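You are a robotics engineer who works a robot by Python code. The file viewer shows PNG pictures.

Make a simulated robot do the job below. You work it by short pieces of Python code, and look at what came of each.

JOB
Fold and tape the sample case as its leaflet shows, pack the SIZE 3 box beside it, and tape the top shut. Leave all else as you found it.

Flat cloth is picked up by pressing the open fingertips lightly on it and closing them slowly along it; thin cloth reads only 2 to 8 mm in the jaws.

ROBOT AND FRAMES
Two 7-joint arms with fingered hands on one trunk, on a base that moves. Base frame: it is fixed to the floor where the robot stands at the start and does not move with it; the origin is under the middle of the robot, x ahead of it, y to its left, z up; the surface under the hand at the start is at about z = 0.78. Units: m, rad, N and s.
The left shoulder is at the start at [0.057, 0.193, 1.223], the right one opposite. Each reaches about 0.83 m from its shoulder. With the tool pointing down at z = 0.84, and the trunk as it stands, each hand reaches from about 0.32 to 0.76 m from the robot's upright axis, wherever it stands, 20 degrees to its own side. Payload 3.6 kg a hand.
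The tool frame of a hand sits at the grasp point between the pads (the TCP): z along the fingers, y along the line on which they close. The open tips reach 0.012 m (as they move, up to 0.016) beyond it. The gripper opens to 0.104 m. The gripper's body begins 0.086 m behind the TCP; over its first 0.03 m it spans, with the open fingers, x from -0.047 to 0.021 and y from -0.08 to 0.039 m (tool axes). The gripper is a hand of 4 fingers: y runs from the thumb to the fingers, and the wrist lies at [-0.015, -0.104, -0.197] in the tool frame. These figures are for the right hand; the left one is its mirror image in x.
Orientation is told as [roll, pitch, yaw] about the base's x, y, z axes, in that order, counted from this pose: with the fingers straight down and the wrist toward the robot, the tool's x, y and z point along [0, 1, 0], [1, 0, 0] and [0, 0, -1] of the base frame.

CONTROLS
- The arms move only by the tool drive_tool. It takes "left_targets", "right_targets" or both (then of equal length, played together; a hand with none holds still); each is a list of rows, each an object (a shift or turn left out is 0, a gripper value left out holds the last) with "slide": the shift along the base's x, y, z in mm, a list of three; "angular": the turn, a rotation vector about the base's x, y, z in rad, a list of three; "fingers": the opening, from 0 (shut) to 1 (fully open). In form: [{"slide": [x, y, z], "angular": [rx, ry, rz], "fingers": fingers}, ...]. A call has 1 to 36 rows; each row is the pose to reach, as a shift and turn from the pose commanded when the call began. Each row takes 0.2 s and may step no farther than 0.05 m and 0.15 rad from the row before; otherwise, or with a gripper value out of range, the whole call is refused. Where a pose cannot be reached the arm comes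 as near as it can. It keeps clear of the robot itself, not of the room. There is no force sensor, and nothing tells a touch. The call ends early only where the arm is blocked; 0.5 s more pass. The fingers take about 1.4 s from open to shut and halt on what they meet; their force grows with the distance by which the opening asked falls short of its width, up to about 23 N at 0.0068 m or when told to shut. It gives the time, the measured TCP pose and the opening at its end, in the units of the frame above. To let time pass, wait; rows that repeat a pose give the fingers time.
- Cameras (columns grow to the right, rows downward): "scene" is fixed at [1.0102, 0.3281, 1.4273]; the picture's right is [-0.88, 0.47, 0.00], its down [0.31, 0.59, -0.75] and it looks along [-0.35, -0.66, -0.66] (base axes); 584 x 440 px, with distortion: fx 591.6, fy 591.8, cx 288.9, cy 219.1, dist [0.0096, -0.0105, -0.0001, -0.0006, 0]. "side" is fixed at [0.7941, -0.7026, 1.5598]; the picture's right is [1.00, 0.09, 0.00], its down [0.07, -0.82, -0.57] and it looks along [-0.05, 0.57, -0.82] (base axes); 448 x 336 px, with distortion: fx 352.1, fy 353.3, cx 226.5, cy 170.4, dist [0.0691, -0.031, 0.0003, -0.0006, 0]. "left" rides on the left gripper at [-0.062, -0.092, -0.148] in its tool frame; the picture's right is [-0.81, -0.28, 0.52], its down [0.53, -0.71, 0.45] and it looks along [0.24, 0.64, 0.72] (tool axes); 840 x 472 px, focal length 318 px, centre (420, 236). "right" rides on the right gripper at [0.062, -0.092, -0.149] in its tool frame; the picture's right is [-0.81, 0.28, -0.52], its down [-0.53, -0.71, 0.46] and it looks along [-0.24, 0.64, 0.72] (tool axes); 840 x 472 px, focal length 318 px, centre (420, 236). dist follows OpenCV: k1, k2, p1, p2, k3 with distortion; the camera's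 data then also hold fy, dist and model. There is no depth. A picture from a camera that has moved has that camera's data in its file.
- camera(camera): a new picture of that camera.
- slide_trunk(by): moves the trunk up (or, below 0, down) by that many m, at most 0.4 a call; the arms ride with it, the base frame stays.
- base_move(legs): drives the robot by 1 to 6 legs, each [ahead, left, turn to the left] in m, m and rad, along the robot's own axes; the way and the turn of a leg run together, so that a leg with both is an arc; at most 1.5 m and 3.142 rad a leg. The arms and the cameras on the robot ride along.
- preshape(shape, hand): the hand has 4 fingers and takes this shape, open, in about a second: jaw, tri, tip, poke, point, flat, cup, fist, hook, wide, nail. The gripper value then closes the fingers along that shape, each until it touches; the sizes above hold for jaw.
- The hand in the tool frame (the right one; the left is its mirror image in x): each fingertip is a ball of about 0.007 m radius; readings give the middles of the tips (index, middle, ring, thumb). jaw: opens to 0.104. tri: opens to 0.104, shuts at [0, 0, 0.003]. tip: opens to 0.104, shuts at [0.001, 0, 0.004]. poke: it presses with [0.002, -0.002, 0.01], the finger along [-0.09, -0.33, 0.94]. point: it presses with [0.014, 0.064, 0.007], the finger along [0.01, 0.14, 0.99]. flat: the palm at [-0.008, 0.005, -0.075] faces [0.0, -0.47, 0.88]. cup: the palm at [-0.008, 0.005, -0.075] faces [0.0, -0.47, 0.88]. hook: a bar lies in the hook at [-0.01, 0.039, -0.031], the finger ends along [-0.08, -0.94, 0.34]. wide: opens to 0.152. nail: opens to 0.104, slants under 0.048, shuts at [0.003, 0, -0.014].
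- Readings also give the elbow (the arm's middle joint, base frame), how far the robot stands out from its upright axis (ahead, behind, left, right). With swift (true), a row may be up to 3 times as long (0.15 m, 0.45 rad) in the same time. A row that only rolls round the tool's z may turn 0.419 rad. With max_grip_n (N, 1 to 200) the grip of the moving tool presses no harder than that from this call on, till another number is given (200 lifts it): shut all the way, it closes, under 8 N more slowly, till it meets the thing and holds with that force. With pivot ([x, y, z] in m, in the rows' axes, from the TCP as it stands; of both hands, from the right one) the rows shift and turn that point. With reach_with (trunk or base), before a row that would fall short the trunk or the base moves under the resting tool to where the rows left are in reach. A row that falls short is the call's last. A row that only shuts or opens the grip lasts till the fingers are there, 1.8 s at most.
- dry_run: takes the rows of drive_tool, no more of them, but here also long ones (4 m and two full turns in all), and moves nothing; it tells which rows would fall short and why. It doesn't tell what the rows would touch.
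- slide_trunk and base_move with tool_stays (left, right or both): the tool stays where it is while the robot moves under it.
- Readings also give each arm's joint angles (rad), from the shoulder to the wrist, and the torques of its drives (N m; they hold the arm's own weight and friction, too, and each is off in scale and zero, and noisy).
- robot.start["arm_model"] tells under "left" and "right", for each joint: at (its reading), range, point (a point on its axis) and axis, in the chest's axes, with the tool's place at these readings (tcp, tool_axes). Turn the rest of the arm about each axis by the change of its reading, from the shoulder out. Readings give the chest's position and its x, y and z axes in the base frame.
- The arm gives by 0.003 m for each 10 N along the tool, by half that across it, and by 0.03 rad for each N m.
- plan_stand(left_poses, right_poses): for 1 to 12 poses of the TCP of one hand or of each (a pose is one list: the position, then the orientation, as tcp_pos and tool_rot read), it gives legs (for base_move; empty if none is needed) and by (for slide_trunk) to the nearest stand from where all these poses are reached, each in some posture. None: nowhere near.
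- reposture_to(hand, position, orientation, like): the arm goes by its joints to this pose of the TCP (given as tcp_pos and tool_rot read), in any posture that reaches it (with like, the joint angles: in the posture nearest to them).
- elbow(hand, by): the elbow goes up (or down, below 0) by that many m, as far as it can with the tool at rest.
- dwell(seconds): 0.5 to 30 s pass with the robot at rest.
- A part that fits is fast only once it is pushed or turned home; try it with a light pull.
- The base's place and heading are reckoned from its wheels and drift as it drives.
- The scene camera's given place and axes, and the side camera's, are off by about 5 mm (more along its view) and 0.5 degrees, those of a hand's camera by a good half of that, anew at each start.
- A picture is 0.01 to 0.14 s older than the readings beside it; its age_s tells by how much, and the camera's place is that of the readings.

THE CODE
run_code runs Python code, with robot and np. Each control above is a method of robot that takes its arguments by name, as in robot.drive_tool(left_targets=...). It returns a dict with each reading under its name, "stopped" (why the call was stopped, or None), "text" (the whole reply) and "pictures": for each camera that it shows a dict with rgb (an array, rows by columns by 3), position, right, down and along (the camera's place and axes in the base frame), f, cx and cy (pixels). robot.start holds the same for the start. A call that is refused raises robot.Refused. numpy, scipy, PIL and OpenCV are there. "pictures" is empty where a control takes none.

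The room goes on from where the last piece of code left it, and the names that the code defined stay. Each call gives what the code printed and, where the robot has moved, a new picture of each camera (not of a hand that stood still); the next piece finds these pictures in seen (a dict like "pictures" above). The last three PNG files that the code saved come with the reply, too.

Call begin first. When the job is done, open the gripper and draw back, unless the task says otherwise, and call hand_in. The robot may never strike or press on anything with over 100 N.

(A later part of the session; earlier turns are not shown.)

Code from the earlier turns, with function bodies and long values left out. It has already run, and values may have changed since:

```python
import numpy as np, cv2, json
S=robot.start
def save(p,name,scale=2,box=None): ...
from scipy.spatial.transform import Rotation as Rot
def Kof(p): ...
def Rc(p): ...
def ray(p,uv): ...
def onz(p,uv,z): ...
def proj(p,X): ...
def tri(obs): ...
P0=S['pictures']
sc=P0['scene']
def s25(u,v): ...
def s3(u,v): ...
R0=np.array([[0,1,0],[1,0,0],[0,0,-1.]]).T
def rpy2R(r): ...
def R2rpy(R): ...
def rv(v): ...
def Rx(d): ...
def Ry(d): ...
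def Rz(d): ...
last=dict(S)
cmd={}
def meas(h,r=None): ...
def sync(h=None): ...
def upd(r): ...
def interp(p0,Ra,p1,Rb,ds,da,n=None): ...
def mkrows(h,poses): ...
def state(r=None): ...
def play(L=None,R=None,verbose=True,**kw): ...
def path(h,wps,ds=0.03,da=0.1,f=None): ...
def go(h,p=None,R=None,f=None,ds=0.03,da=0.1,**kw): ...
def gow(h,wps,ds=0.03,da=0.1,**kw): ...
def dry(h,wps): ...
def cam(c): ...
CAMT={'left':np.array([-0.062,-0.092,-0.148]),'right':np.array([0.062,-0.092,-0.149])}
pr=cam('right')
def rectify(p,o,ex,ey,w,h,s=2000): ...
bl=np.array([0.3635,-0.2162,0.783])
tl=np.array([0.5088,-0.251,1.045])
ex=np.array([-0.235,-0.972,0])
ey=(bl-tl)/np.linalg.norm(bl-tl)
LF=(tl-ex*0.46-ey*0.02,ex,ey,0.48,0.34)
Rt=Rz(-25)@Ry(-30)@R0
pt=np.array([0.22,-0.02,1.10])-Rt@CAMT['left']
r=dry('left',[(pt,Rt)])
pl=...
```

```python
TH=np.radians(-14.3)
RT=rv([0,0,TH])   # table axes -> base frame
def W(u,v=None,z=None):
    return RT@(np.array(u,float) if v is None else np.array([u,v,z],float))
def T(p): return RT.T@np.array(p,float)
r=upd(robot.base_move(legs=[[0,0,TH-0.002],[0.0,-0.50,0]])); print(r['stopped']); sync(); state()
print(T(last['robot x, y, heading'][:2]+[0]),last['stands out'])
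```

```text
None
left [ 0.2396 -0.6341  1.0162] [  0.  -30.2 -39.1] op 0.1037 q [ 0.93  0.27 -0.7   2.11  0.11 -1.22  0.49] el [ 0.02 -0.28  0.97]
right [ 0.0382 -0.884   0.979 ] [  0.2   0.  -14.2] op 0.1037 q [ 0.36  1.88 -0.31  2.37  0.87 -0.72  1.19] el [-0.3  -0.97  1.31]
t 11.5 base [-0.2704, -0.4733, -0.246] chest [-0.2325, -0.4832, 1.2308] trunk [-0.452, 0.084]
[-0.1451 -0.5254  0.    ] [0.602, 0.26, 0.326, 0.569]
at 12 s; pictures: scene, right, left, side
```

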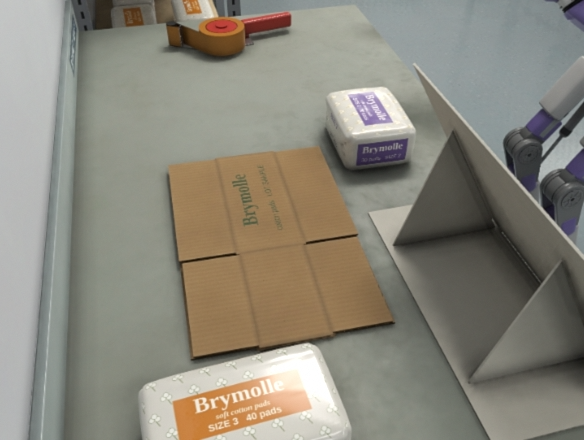

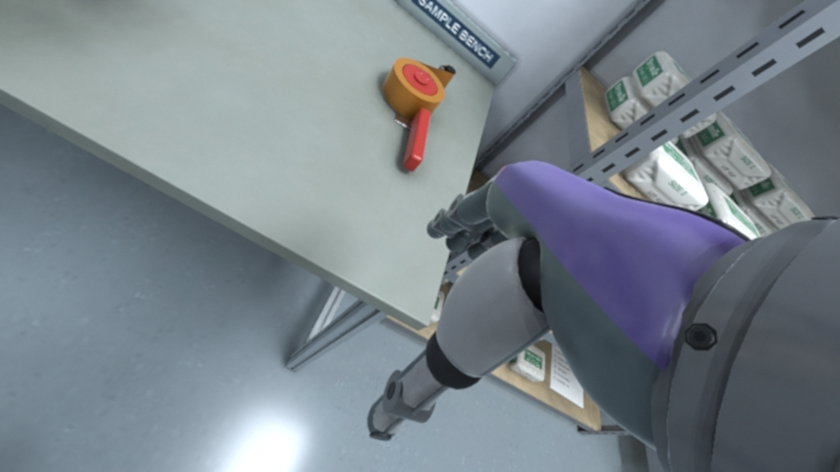

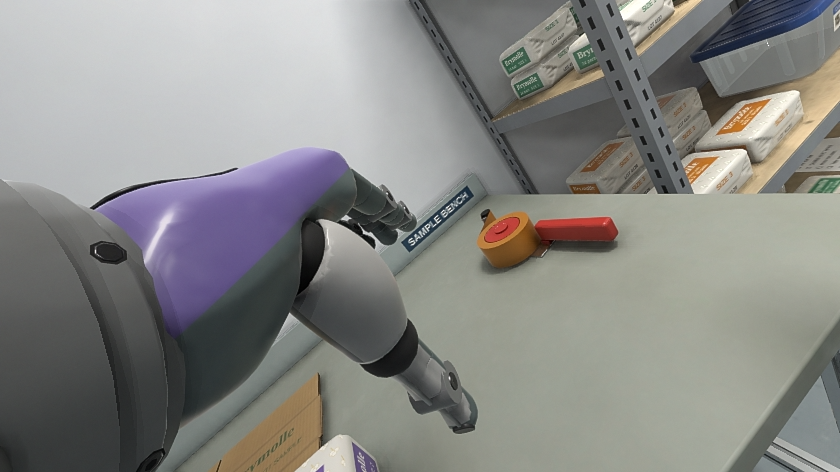

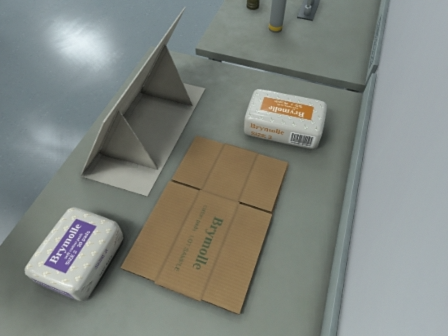

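```python
pl=seen['left'];pr=seen['right'];P1=dict(seen)
def plan_x(a,b):
    (o1,v1),(o2,v2)=a,b
    t=np.linalg.solve(np.array([v1[:2],-v2[:2]]).T,(o2-o1)[:2]); return o1+v1*t[0],o2+v2*t[1]
for a,b in [((628,90),(700,85)),((670,185),(600,157))]:
    print([T(x) for x in plan_x(ray(pl,a),ray(pr,b))])
print('rear post',[T(x) for x in plan_x(ray(pl,(480,110)),ray(pr,(590,58)))])
print('tbl corner',T(onz(pr,(428,322),.78)),T(onz(pr,(495,85),.78)),T(onz(pr,(0,90),.78)))
print('leg',T(onz(pr,(290,366),0)))
print('shelf corner',T(onz(pr,(600,430),0.1)),T(onz(pr,(600,430),0.2)))
print('gun handle end',[ (T(x),e) for x,e in [tri([(pl,(614,224)),(pr,(414,160))])]])
print('gun hub',[ (T(x),e) for x,e in [tri([(pl,(501,228)),(pr,(421,77))])]],T(tri([(pl,(501,228)),(pr,(421,77)),(sc,s25(553,63))])[0]))
print('gun roller',[ (T(x),e) for x,e in [tri([(pl,(485,213)),(pr,(448,69))])]])

AM=S['arm_model']
def fk(h,q,chest=None,full=False):
    m=AM[h]; R=np.eye(3); t=np.zeros(3); pts=[];axs=[]
    for i in range(7):
        a=np.array(m['axis'][i]);a=a/np.linalg.norm(a);p=np.array(m['point'][i])
        pts.append(R@p+t);axs.append(R@a)
        Ri=rv(a*(q[i]-m['at'][i])); t=t+R@(p-Ri@p); R=R@Ri
    p=R@np.array(m['tcp'])+t; Rt=R@np.array(m['tool_axes']).T
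    cp,cR=chest if chest is not None else (np.array(last['chest position']),np.array(last['chest axes']).T)
    if full: return cp+cR@p,cR@Rt,cp+np.array(pts)@cR.T,np.array(axs)@cR.T
    return cp+cR@p,cR@Rt
for h in('left','right'):
    p,Rm,pts,axs=fk(h,last[h+'_joint angles'],full=True); print(p,last[h+'_tcp_pos'],R2rpy(Rm),last[h+'_tool_rot']); print(pts,last[h+'_elbow'])
```

```text
[array([ 0.656 , -1.0676,  0.9108]), array([ 0.656 , -1.0676,  1.1092])]
[array([ 0.6602, -1.0739,  0.7012]), array([ 0.6602, -1.0739,  0.9685])]
rear post [array([ 1.116 , -1.0862,  0.9876]), array([ 1.116 , -1.0862,  0.9768])]
tbl corner [ 0.3558 -0.9557  0.78  ] [ 1.1169 -0.9484  0.78  ] [ 0.3406 -0.4712  0.78  ]
leg [ 0.4065 -0.9146  0.    ]
shelf corner [ 0.6963 -2.2738  0.1   ] [ 0.6445 -2.1293  0.2   ]
gun handle end [(array([ 0.5587, -0.8335,  0.8198]), [0.0042, 0.0042])]
gun hub [(array([ 0.7471, -0.772 ,  0.8382]), [0.0037, 0.0037])] [ 0.7373 -0.7704  0.8436]
gun roller [(array([ 0.8555, -0.807 ,  0.8367]), [0.0023, 0.0023])]
[ 0.2395 -0.6339  1.0166] [0.2396, -0.6341, 1.0162] [ 0.0012 -0.5277 -0.6817] [0.0, -0.527, -0.683]
[[-0.184  -0.3669  1.2231]
 [-0.1673 -0.301   1.2232]
 [-0.1171 -0.2878  1.1453]
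 [ 0.0168 -0.2799  0.9705]
 [ 0.0589 -0.3568  1.0112]
 [ 0.1016 -0.5029  1.1345]
 [ 0.141  -0.5348  1.1132]] [0.016, -0.2819, 0.9684]
[ 0.0382 -0.8831  0.9805] [0.0382, -0.884, 0.979] [ 0.0026 -0.0011 -0.2475] [0.003, 0.0, -0.247]
[[-0.2452 -0.6085  1.2229]
 [-0.2619 -0.6744  1.2228]
 [-0.2828 -0.7612  1.2511]
 [-0.3055 -0.9731  1.3072]
 [-0.2197 -0.9583  1.2652]
 [-0.067  -0.8725  1.1775]
 [-0.0349 -0.8805  1.1337]] [-0.305, -0.971, 1.3104]
at 12 s; pictures: none, as the robot has not moved
```

```python
def meas(h,r=None):
    r=r or last
    return T(r[h+'_tcp_pos']),RT.T@rpy2R(r[h+'_tool_rot'])
def mkrows(h,poses):
    p0,Ra=cmd[h]; rows=[]
    for q in poses:
        row={'slide':[float(x) for x in RT@(q[0]-p0)*1000],'angular':[float(x) for x in RT@Rot.from_matrix(q[1]@Ra.T).as_rotvec()]}
        if len(q)>2 and q[2] is not None: row['fingers']=float(q[2])
        rows.append(row)
    return rows
def tocam(p):
    q=dict(p)
    for k in('position','right','down','along'): q[k]=T(p[k])
    return q
FIX={}
def cam(c):
    q=tocam(robot.camera(camera=c)['pictures'][c])
    if c in FIX: q.update(FIX[c])
    return q
def chestT(): return T(last['chest position']),RT.T@np.array(last['chest axes']).T
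def baseT():
    b=last['robot x, y, heading']; p=T([b[0],b[1],0]); return np.array([p[0],p[1],b[2]-TH])
def state():
    for h in('left','right'):
        p,Rm=meas(h)
        print(h,p,np.degrees(R2rpy(Rm)).round(1),'op',last[h+'_opening'],last[h+'_shape'],'q',np.array(last[h+'_joint angles']).round(2),'el',T(last[h+'_elbow']).round(2))
    print('t',last['t'],'base',baseT(),'chest',chestT()[0],'bow',np.degrees(np.arcsin(-last['chest axes'][0][2])).round(1),'trunk',last['trunk travel left (down, up)'])
def bmove(legs,**kw):
    r=upd(robot.base_move(legs=legs,**kw)); 
    if r['stopped']: print('STOP',r['stopped'])
    sync(); return r
def trunk(by,**kw):
    r=upd(robot.slide_trunk(by=by,**kw))
    if r['stopped']: print('STOP',r['stopped'])
    sync(); return r
def shape(h,s):
    r=upd(robot.preshape(shape=s,hand=h)); return r
def tips(h):
    p,Rm=meas(h); return p+np.array(last[h+'_fingertips'])@Rm.T
P0T={k:tocam(v) for k,v in P0.items()}; P1T={k:tocam(v) for k,v in P1.items()}
sync()
bmove([[0.17,0,0]]); state()
```

```text
left [ 0.5564 -0.5545  1.0165] [ -0.  -30.3 -24.7] op 0.1037 jaw q [ 0.93  0.27 -0.7   2.11  0.11 -1.22  0.49] el [ 0.25 -0.27  0.97]
right [ 0.4227 -0.8463  0.9813] [0.1 0.1 0.1] op 0.1037 jaw q [ 0.36  1.88 -0.31  2.37  0.87 -0.73  1.19] el [ 0.11 -1.02  1.31]
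t 13.3 base [ 0.0257 -0.5256 -0.0024] chest [ 0.0626 -0.5253  1.2303] bow 23.0 trunk [-0.452, 0.084]
at 13 s; pictures: scene, right, left, side
```

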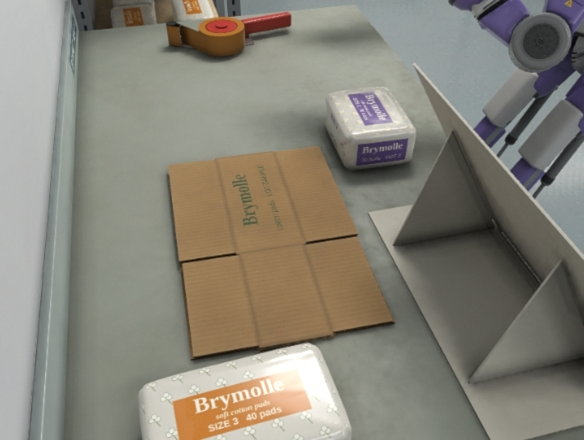

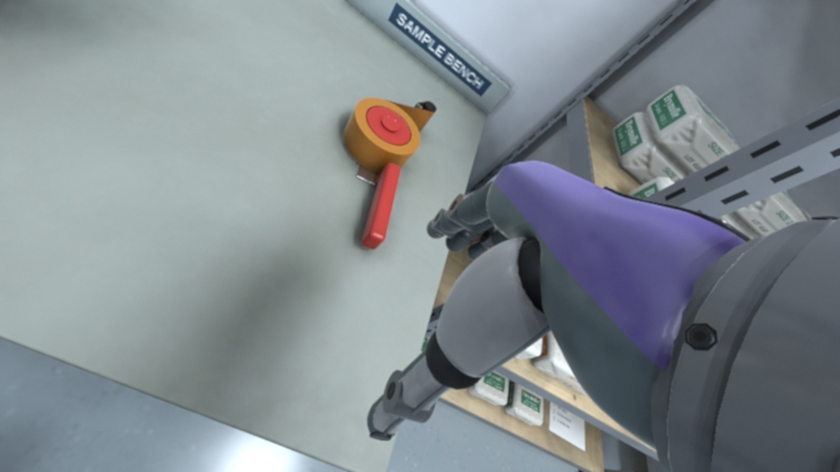

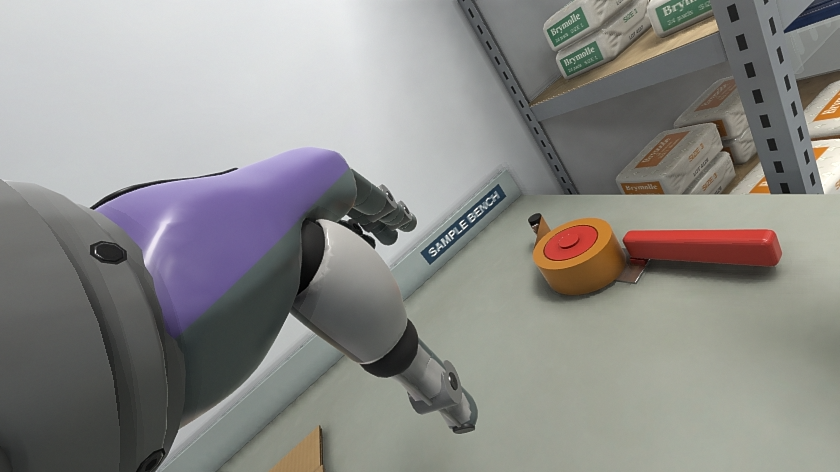

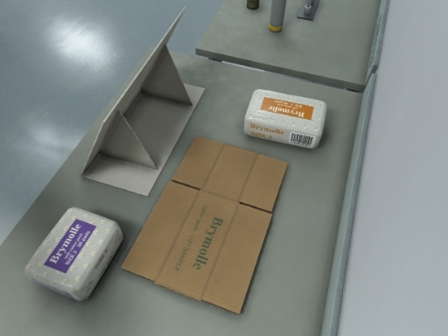

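```python
def look(h,c,Rt,run=True):
    pt=np.array(c)-Rt@CAMT[h]; print('tcp',pt)
    r=dry(h,[(pt,Rt)])
    if 'short' not in r['text'] and run: go(h,pt,Rt); return cam(h)
def top(p,u0,u1,v0,v1,z,s=3000):
    # picture from above: up = +u, left = +v
    return rectify(p,(u1,v1,z),(0,-1,0),(-1,0,0),v1-v0,u1-u0,s)
def grid(im,u0,u1,v0,v1,s=3000,step=0.05):
    im=im.copy()
    for u in np.arange(np.ceil(u0/step)*step,u1,step):
        y=int(round((u1-u)*s)); cv2.line(im,(0,y),(14,y),(255,255,0),1); cv2.putText(im,'%.2f'%u,(16,y+4),0,0.45,(255,255,0),1)
        for v in np.arange(np.ceil(v0/step)*step,v1,step):
            x=int(round((v1-v)*s)); cv2.drawMarker(im,(x,y),(0,255,255),cv2.MARKER_CROSS,7,1)
    for v in np.arange(np.ceil(v0/step)*step,v1,step):
        x=int(round((v1-v)*s)); cv2.putText(im,'%.2f'%v,(x-20,14),0,0.45,(255,255,0),1)
    return im
def topg(p,u0,u1,v0,v1,z,s=3000,step=0.05): return grid(top(p,u0,u1,v0,v1,z,s),u0,u1,v0,v1,s,step)
G=[]
go('right',[0.40,-0.90,1.0])
p=look('left',[0.66,-0.70,1.07],Rz(-35)@Ry(0)@R0)
if p: G.append(p); save(topg(p,0.52,0.92,-0.92,-0.66,0.81),'a.png',1)
state()
```

```text
right at [ 0.3998 -0.8989  0.9996] err mm [-0.2  1.1 -0.4] deg [ 0.  -0.1  0. ] op 0.1037
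tcp [ 0.7709 -0.702   0.922 ]
left hand would fall short: row 1 (row 1: the arm is stretched; short by 0.066 m and 0.122 rad; no clear posture reaches the last pose from here; it does with the base 0.2 m ahead and 0.0 to the left; with reach_with the robot looks for a place from which the rows are in reach)
left [ 0.5562 -0.5546  1.0169] [ -0.  -30.3 -24.7] op 0.1037 jaw q [ 0.93  0.27 -0.7   2.11  0.11 -1.22  0.49] el [ 0.26 -0.27  0.97]
right [ 0.3998 -0.8989  0.9996] [0.1 0.  0.1] op 0.1037 jaw q [ 0.55  2.13 -0.64  2.33  0.95 -0.4   1.12] el [ 0.08 -0.99  1.38]
t 14.9 base [ 0.0261 -0.5256 -0.0024] chest [ 0.0622 -0.5253  1.2303] bow 22.9 trunk [-0.452, 0.084]
at 15 s; pictures: scene, right, side
```

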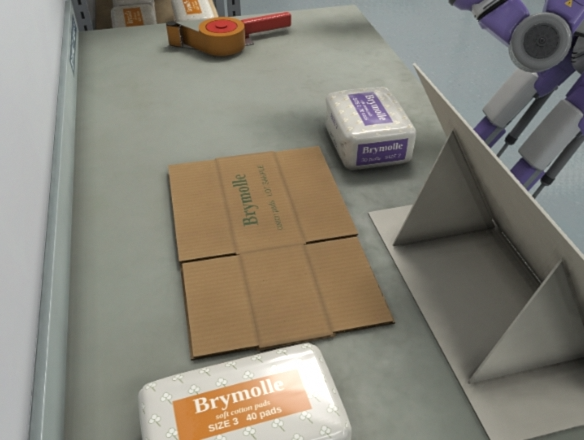

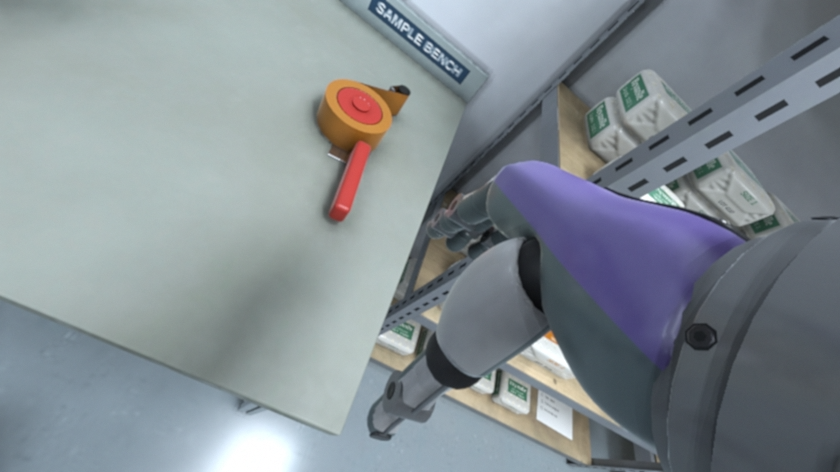

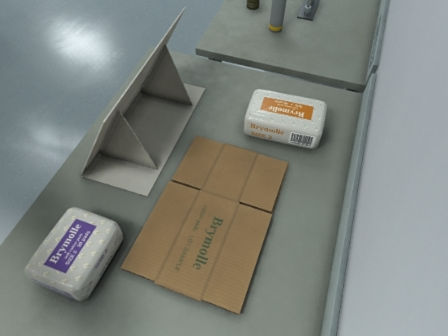

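```python
def onplane(p,uv,ax,val):
    o,v=ray(p,uv); return o+v*(val-o[ax])/v[ax]
s=cam('scene')
for uv in [(545,35),(512,35),(475,125),(520,180),(490,10)]:
    print(uv,[onplane(s,uv,1,v) for v in(-0.40,-0.46,-0.526)])
s1=P1T['scene']
for uv in [(528,150),(505,145),(560,190)]:
    print(uv,[onplane(s1,uv,1,v)-np.array([-0.145,0,0]) for v in(-0.40,-0.46,-0.526)])
save(s,'a.png',4,(400,0,584,240)); save(s1,'b.png',4,(400,0,584,240))
```

```text
(545, 35) [array([ 0.1412, -0.4   ,  0.9199]), array([ 0.0943, -0.46  ,  0.8885]), array([ 0.0427, -0.526 ,  0.8539])]
(512, 35) [array([ 0.2156, -0.4   ,  0.9279]), array([ 0.1733, -0.46  ,  0.897 ]), array([ 0.1267, -0.526 ,  0.8629])]
(475, 125) [array([ 0.2484, -0.4   ,  0.7274]), array([ 0.2081, -0.46  ,  0.684 ]), array([ 0.1638, -0.526 ,  0.6362])]
(520, 180) [array([ 0.0888, -0.4   ,  0.5476]), array([ 0.0387, -0.46  ,  0.493 ]), array([-0.0165, -0.526 ,  0.433 ])]
(490, 10) [array([ 0.2763, -0.4   ,  0.9834]), array([ 0.2378, -0.46  ,  0.9558]), array([ 0.1954, -0.526 ,  0.9256])]
(528, 150) [array([ 0.2388, -0.4   ,  0.6362]), array([ 0.189 , -0.46  ,  0.5872]), array([ 0.1341, -0.526 ,  0.5332])]
(505, 145) [array([ 0.304 , -0.4   ,  0.6607]), array([ 0.2582, -0.46  ,  0.6132]), array([ 0.2078, -0.526 ,  0.5609])]
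(560, 190) [array([ 0.1067, -0.4   ,  0.4925]), array([ 0.0487, -0.46  ,  0.4345]), array([-0.0152, -0.526 ,  0.3707])]
at 15 s; pictures: a.png, b.png
```

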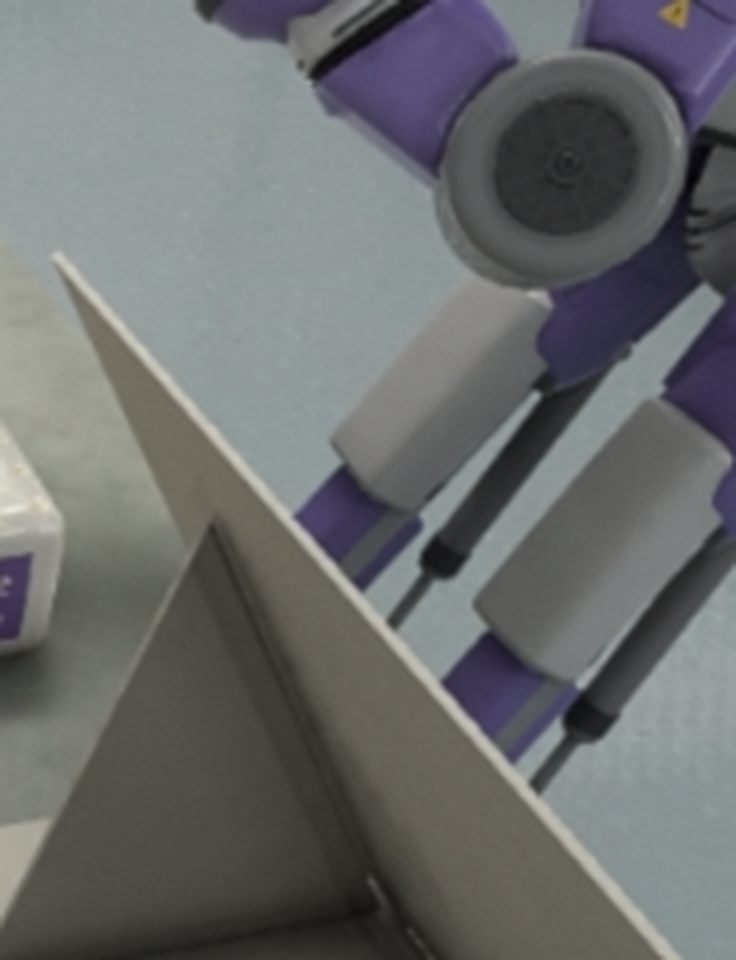

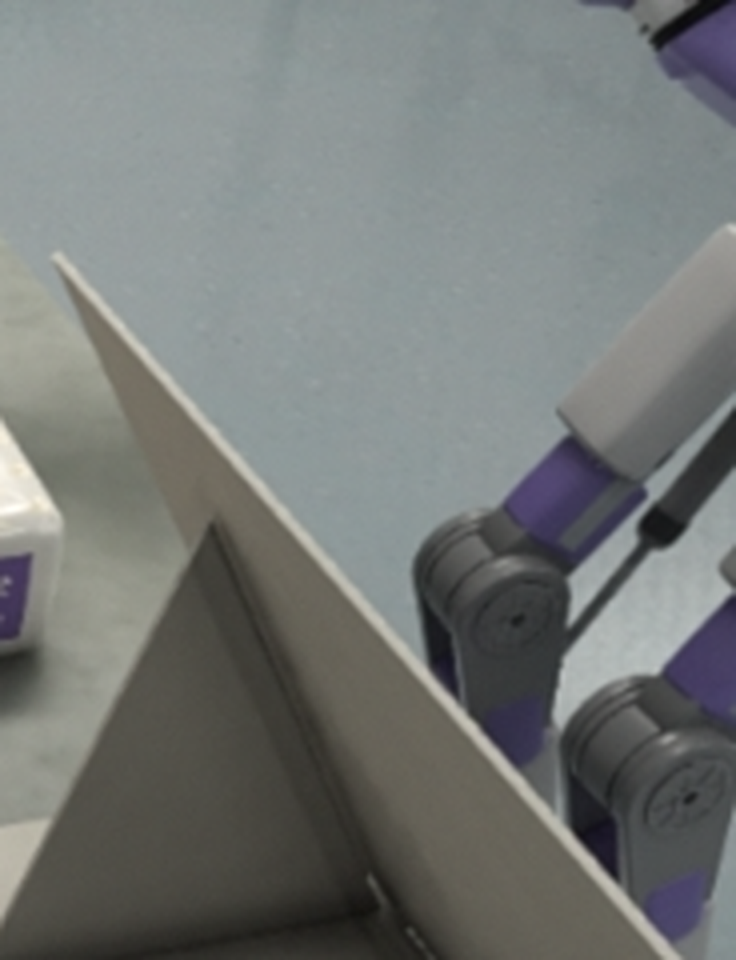

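```python
go('left',[0.56,-0.55,1.05],Rz(-35)@Ry(-10)@R0)
r=upd(robot.elbow(hand='left',by=0.15)); sync()
state()
t0=last['t']; bmove([[0.11,0,0]]); print(last['t']-t0)
p=look('left',[0.66,-0.70,1.08],Rz(-35)@Ry(0)@R0)
if p: G.append(p); save(topg(p,0.52,0.92,-0.92,-0.66,0.81),'a.png',1)
state()
```

```text
left at [ 0.5608 -0.551   1.0489] err mm [ 0.8 -1.  -1.1] deg [ 0.1  0.1 -0.2] op 0.1037
left [ 0.5601 -0.5502  1.0494] [ -0.  -10.1 -35. ] op 0.1037 jaw q [ 1.82  0.56 -1.38  1.9   0.92 -1.1   0.8 ] el [ 0.36 -0.19  1.18]
right [ 0.4001 -0.899   0.9994] [0.1 0.  0.1] op 0.1037 jaw q [ 0.55  2.13 -0.64  2.33  0.95 -0.4   1.12] el [ 0.08 -0.99  1.38]
t 17.9 base [ 0.0261 -0.5256 -0.0024] chest [ 0.0622 -0.5254  1.2305] bow 22.9 trunk [-0.452, 0.084]
1.6000000000000014
tcp [ 0.7709 -0.702   0.932 ]
every row is in reach
left at [ 0.7704 -0.7024  0.9328] err mm [-0.6 -0.4  0.8] deg [-0.1  0.3 -0.1] op 0.1037
left [ 0.7704 -0.7024  0.9328] [ -0.2   0.2 -35.1] op 0.1037 jaw q [ 1.74 -0.26 -1.39  0.55  1.1  -0.87  0.25] el [ 0.48 -0.44  1.16]
right [ 0.5078 -0.9002  0.9989] [0.1 0.  0.1] op 0.1037 jaw q [ 0.55  2.13 -0.64  2.33  0.95 -0.4   1.12] el [ 0.19 -0.99  1.37]
t 21.5 base [ 0.1339 -0.5253 -0.0014] chest [ 0.1704 -0.5254  1.2312] bow 22.9 trunk [-0.452, 0.084]
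at 21 s; pictures: scene, right, left, side, a.png
```

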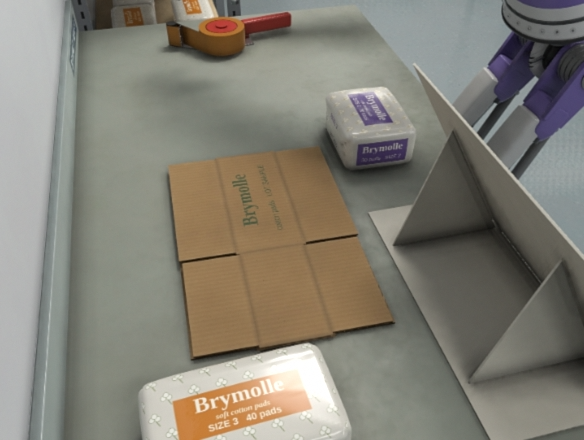

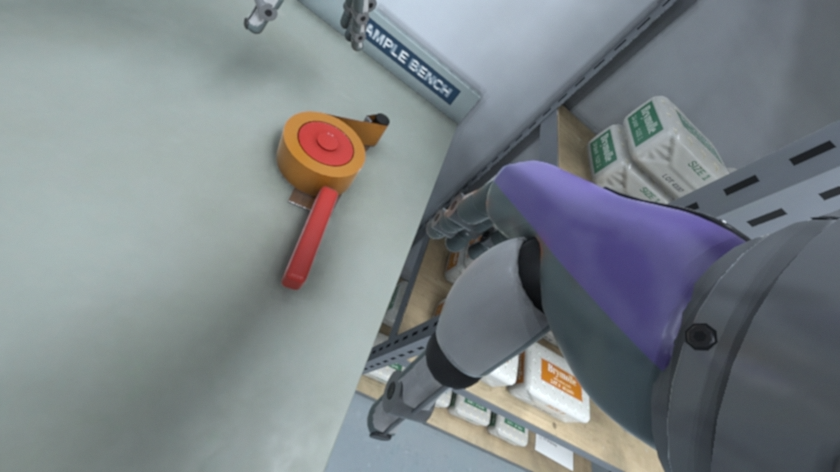

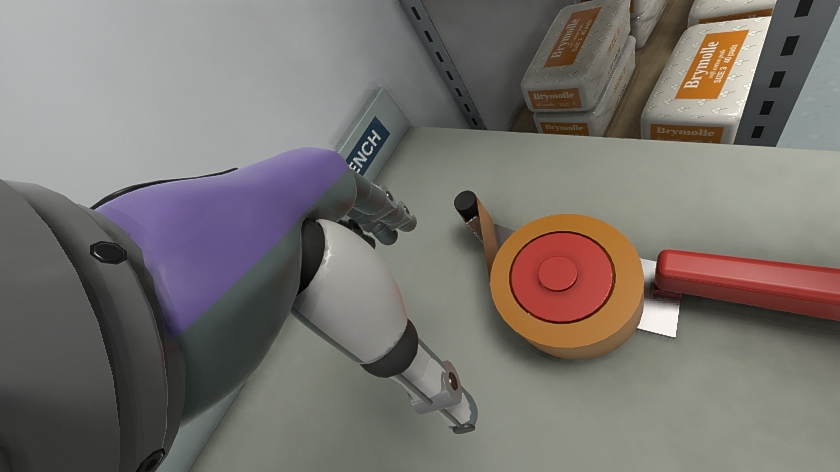

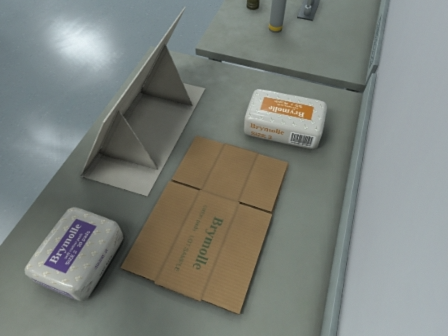

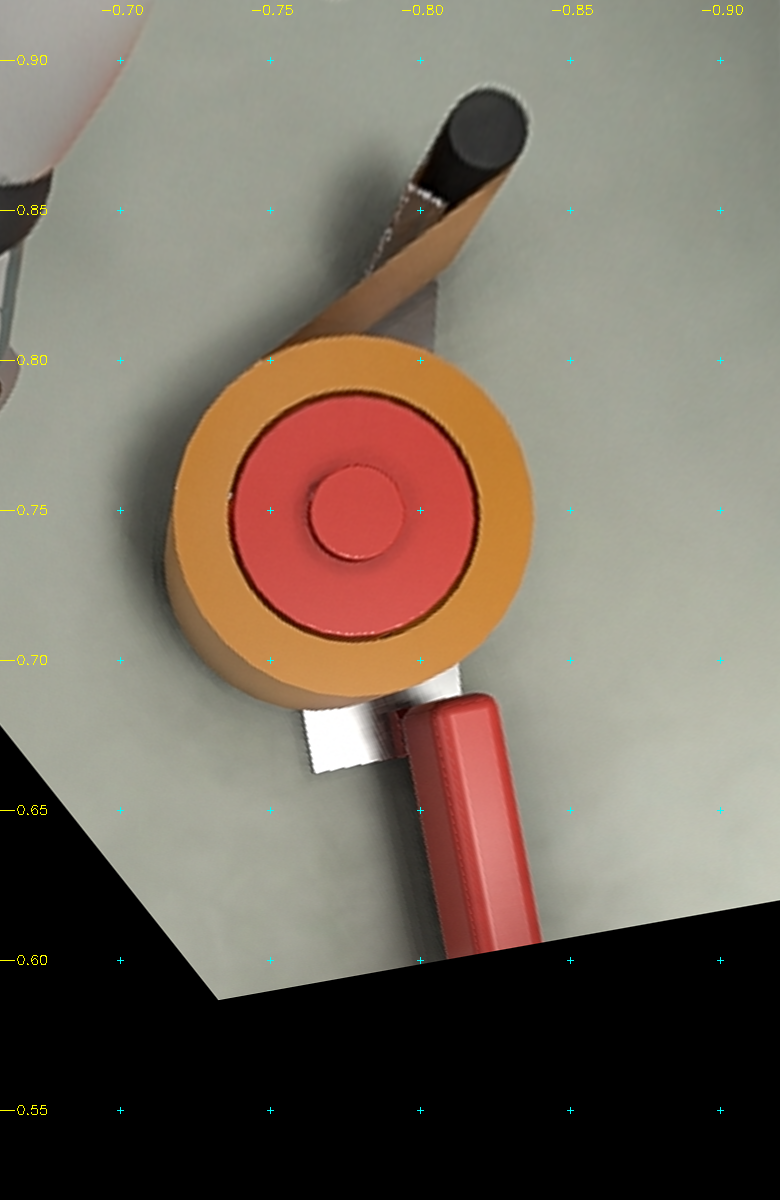

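```python
save(G[0],'a.png',8,(430,170,560,310))
p=cam('right');G.append(p); save(p,'b.png',7,(270,95,410,225))
save(cam('scene'),'c.png',9,(155,0,305,70))
```

```text
at 21 s; pictures: a.png, b.png, c.png
```

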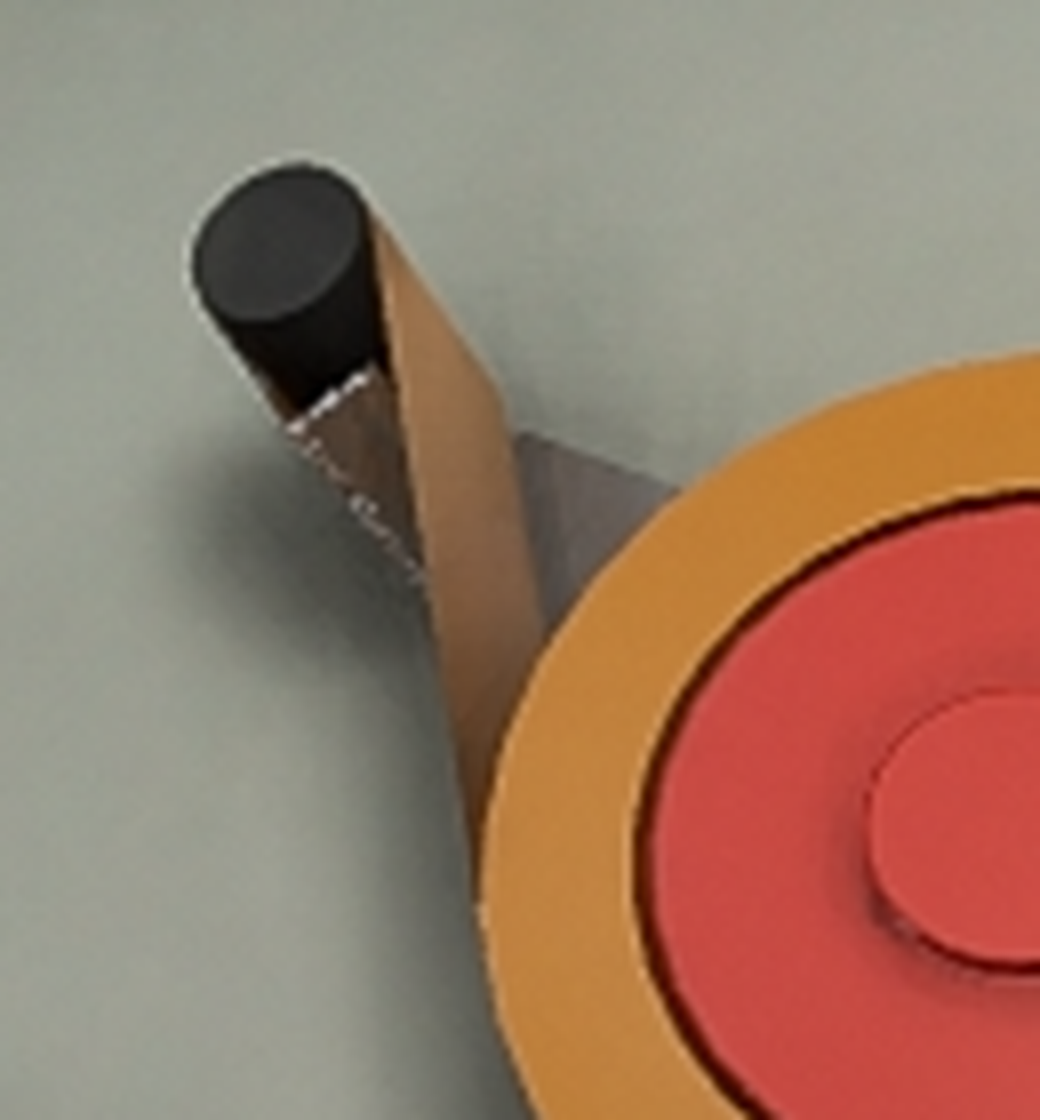

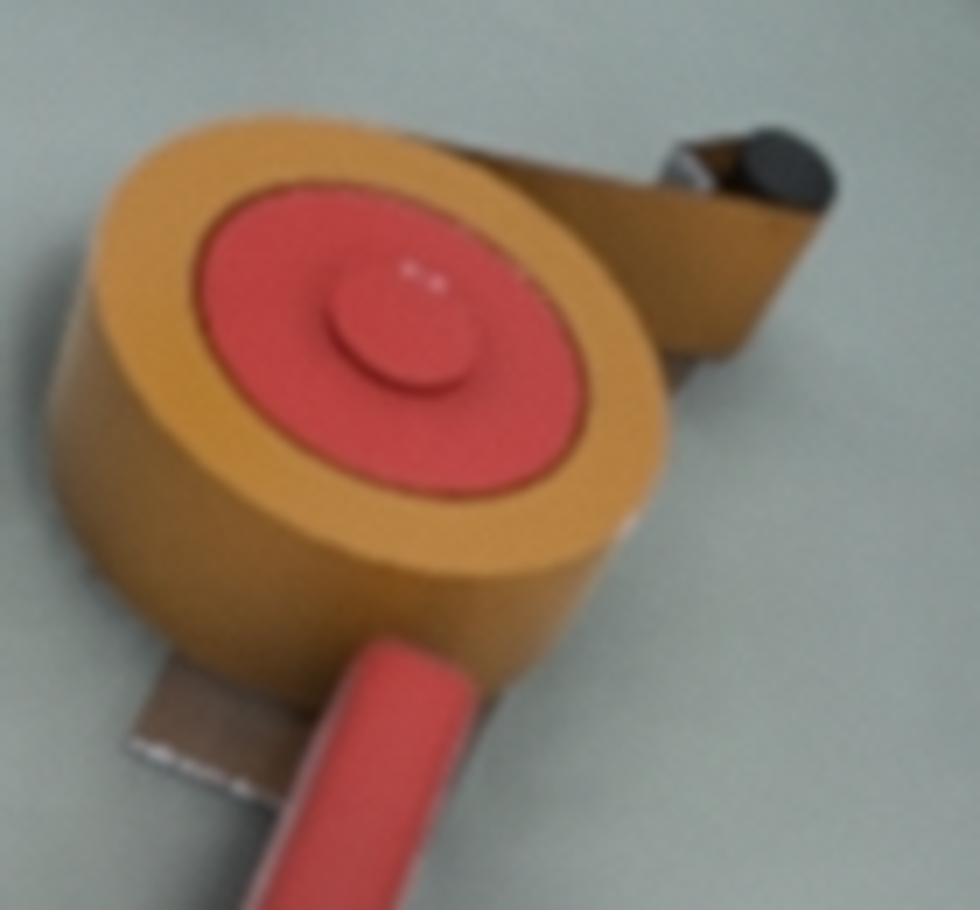

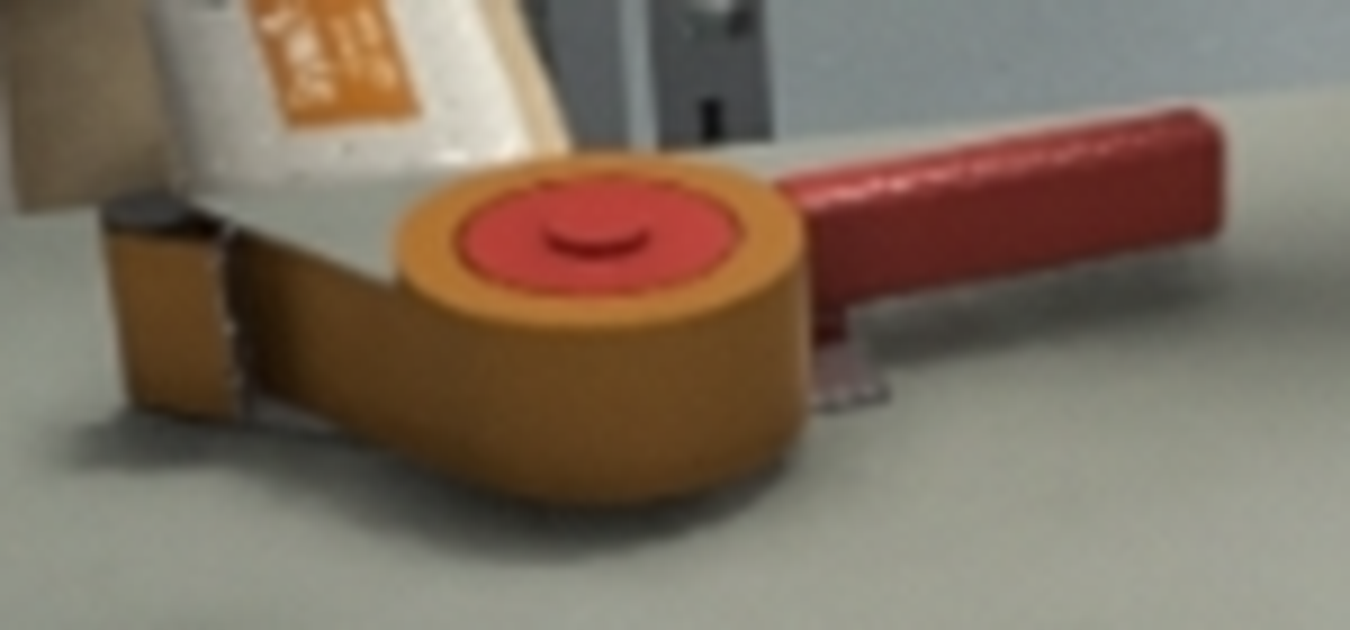

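```python
go('right',[0.44,-0.88,1.0])
go('left',[0.74,-0.66,0.96])
t0=last['t']; bmove([[0.08,-0.03,0]]); print(last['t']-t0)
p=look('left',[0.79,-0.74,1.04],Rz(-35)@Ry(0)@R0)
if p: G.append(p); save(topg(p,0.66,0.90,-0.88,-0.68,0.835,5000,0.02),'a.png',1)
state()
```

```text
STOP None ['right hand out of reach, approached as far as the arm can: row 3 (row 3: joint 4 at its end (1 is at the shoulder); short by 0.013 m and 0.0 rad)']
left at [ 0.7394 -0.6589  0.9603] err mm [-0.6  1.1  0.3] deg [-0.1 -0.1  0.1] op 0.1037
1.5999999999999979
tcp [ 0.9009 -0.742   0.892 ]
left hand would fall short: row 1 (row 1: joint 2 at its end (1 is at the shoulder); short by 0.052 m and 0.0 rad; no clear posture reaches the last pose from here; it does with the base 0.071 m ahead and -0.071 to the left; with reach_with the robot looks for a place from which the rows are in reach)
left [ 0.817  -0.6887  0.9615] [ -0.1  -0.1 -35. ] op 0.1037 jaw q [ 1.76  0.03 -1.46  1.1   1.03 -1.    0.54] el [ 0.58 -0.38  1.16]
right [ 0.5295 -0.9132  0.9997] [0.1 0.  0.1] op 0.1037 jaw q [ 0.79  2.19 -0.92  2.51  0.77 -0.42  1.23] el [ 0.22 -1.02  1.38]
t 24.9 base [ 0.2097 -0.557   0.0006] chest [ 0.2482 -0.5554  1.2316] bow 22.8 trunk [-0.453, 0.083]
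at 25 s; pictures: scene, right, left, side
```

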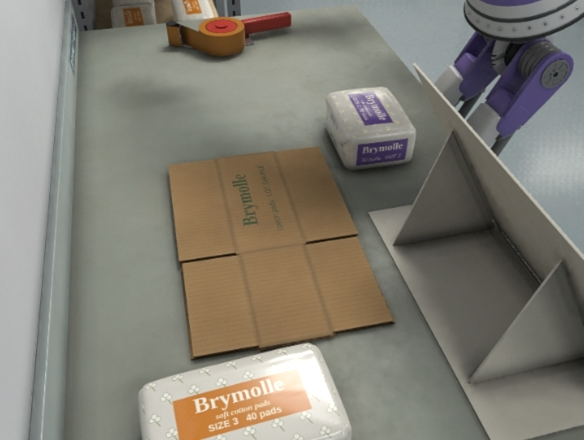

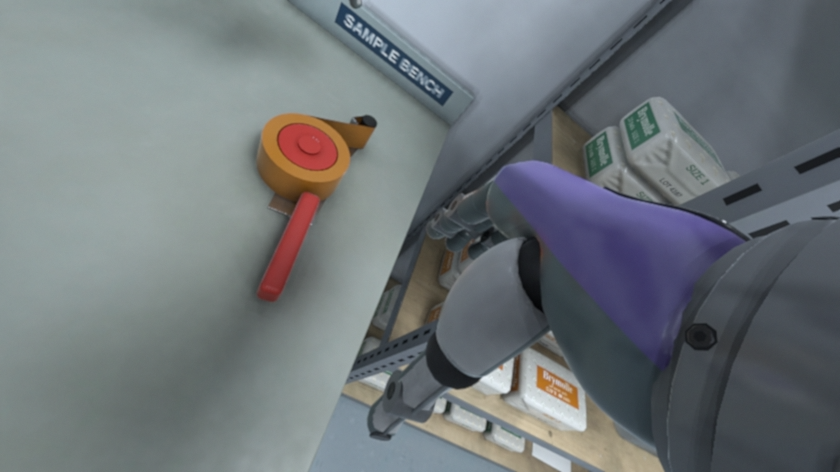

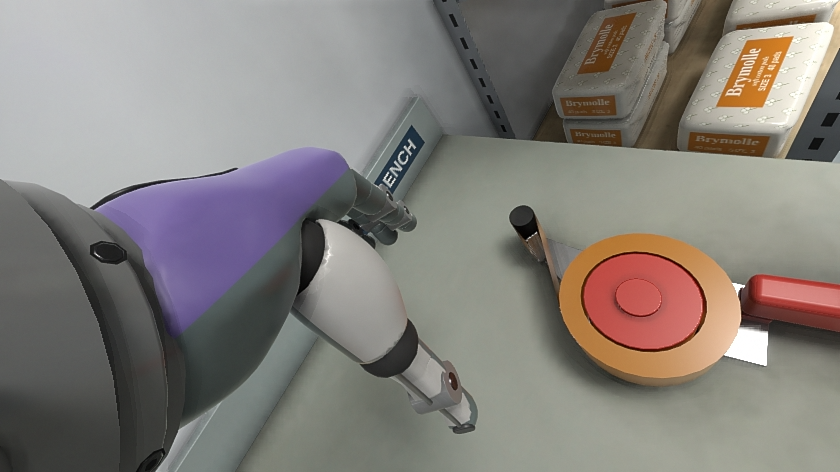

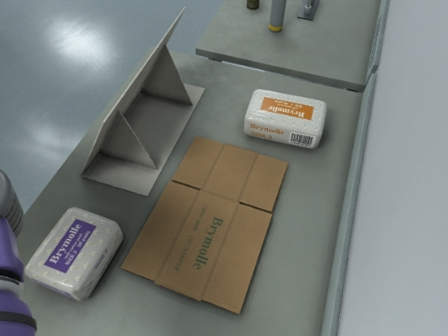

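```python
G.append(cam('right'))
p=look('left',[0.80,-0.68,1.02],Rz(-35)@Ry(0)@R0)
if p: G.append(p); save(topg(p,0.76,0.90,-0.86,-0.72,0.835,7000,0.02),'a.png',1)
p=look('left',[0.74,-0.69,0.985],Rz(-30)@Ry(-15)@R0)
if p: G.append(p); save(topg(p,0.76,0.90,-0.86,-0.72,0.835,7000,0.02),'b.png',1)
state()
```

```text
tcp [ 0.9109 -0.682   0.872 ]
left hand would fall short: row 1 (row 1: the arm is stretched; short by 0.047 m and 0.0 rad; the last pose is in reach with the trunk moved by -0.1 m; with reach_with the robot looks for a place from which the rows are in reach)
tcp [ 0.8811 -0.6999  0.8659]
every row is in reach
left at [ 0.8813 -0.7001  0.8642] err mm [ 0.2 -0.2 -1.7] deg [ 0.   0.1 -0.3] op 0.1037
left [ 0.8813 -0.7001  0.8642] [ -0.1 -14.9 -30.3] op 0.1037 jaw q [ 1.56 -0.1  -1.48  0.7   0.7  -0.52  0.62] el [ 0.55 -0.43  1.1 ]
right [ 0.5316 -0.9138  0.9987] [0.1 0.  0.1] op 0.1037 jaw q [ 0.79  2.2  -0.92  2.51  0.77 -0.42  1.23] el [ 0.22 -1.02  1.38]
t 26.2 base [ 0.2099 -0.557   0.0006] chest [ 0.2482 -0.5556  1.2319] bow 22.8 trunk [-0.453, 0.083]
at 26 s; pictures: scene, left, side, b.png
```

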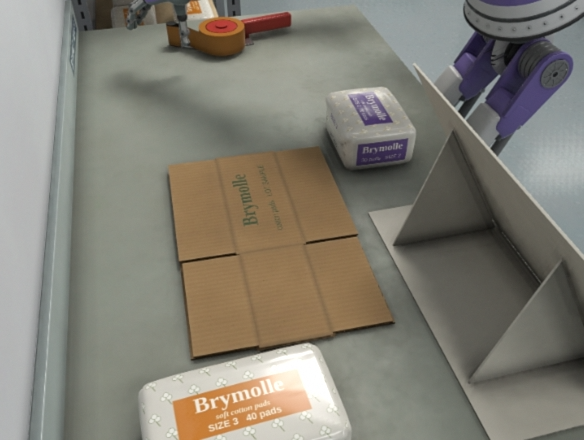

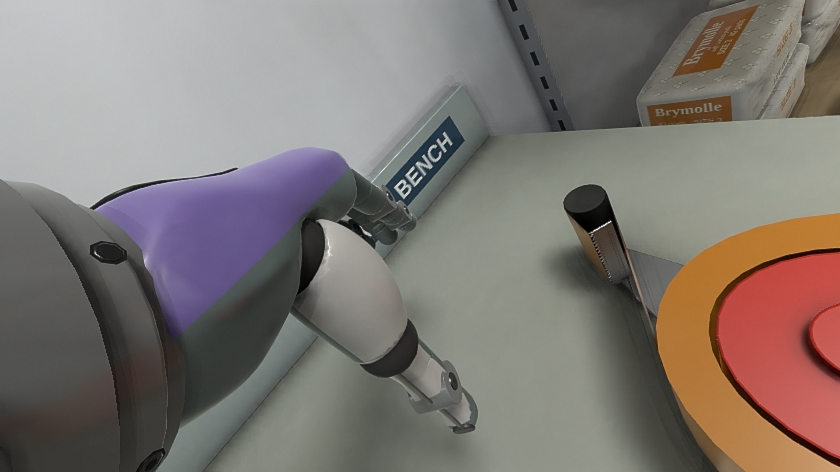

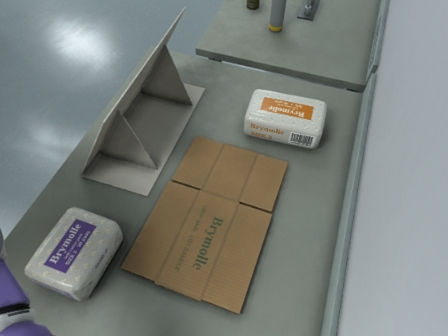

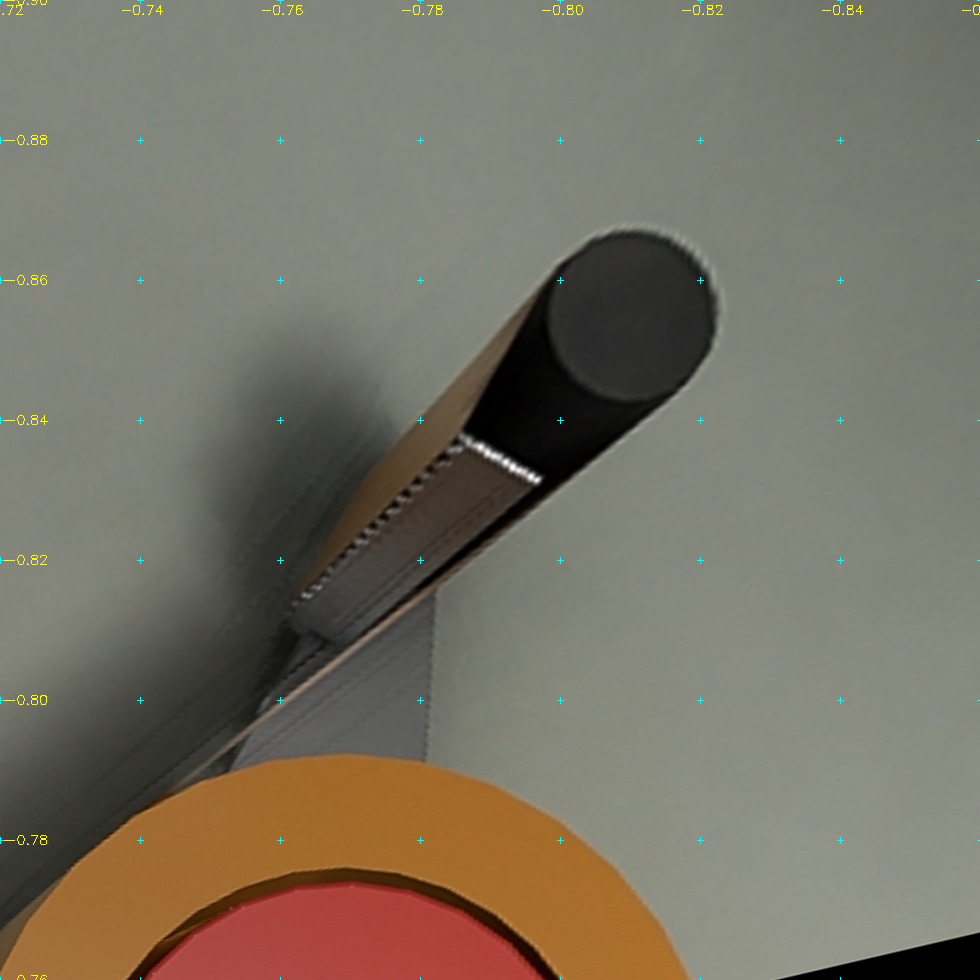

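```python
g1=G[-1]
go('left',[0.80,-0.68,0.93],Rz(-35)@R0)
p=look('left',[0.58,-0.72,1.07],Rz(-40)@Ry(5)@R0)
if p: G.append(p); save(topg(p,0.53,0.88,-0.88,-0.68,0.835,3500,0.02),'a.png',1)
def c8(u,v,s,o): return (o[0]+(u+.5)/s-.5,o[1]+(v+.5)/s-.5)
def rp(uv,s,u1,v1,z): return np.array([u1-uv[1]/s,v1-uv[0]/s,z])
for n,a,b in [('roller',(280,243),(633,314)),('blade out',(290,428),(462,438)),('blade in',(372,368),(540,481))]:
    print(n,tri([(G[0],c8(*a,8,(430,170))),(g1,proj(g1,rp(b,7000,.90,-.72,.835))[0])]))
save(topg(G[0],0.53,0.88,-0.88,-0.68,0.835,3500,0.02),'b.png',1)
```

```text
left at [ 0.8004 -0.6791  0.9294] err mm [ 0.4  0.9 -0.6] deg [ 0.2 -0.2  0.1] op 0.1037
tcp [ 0.6802 -0.7231  0.9145]
every row is in reach
left at [ 0.6807 -0.7238  0.9141] err mm [ 0.5 -0.7 -0.4] deg [ 0.2 -0.2  0.2] op 0.1037
roller (array([ 0.8568, -0.8118,  0.8336]), [0.0005, 0.0005])
blade out (array([ 0.8395, -0.7874,  0.8339]), [0.0012, 0.0012])
blade in (array([ 0.8323, -0.7976,  0.8354]), [0.0011, 0.0011])
at 29 s; pictures: scene, left, side, a.png, b.png
```

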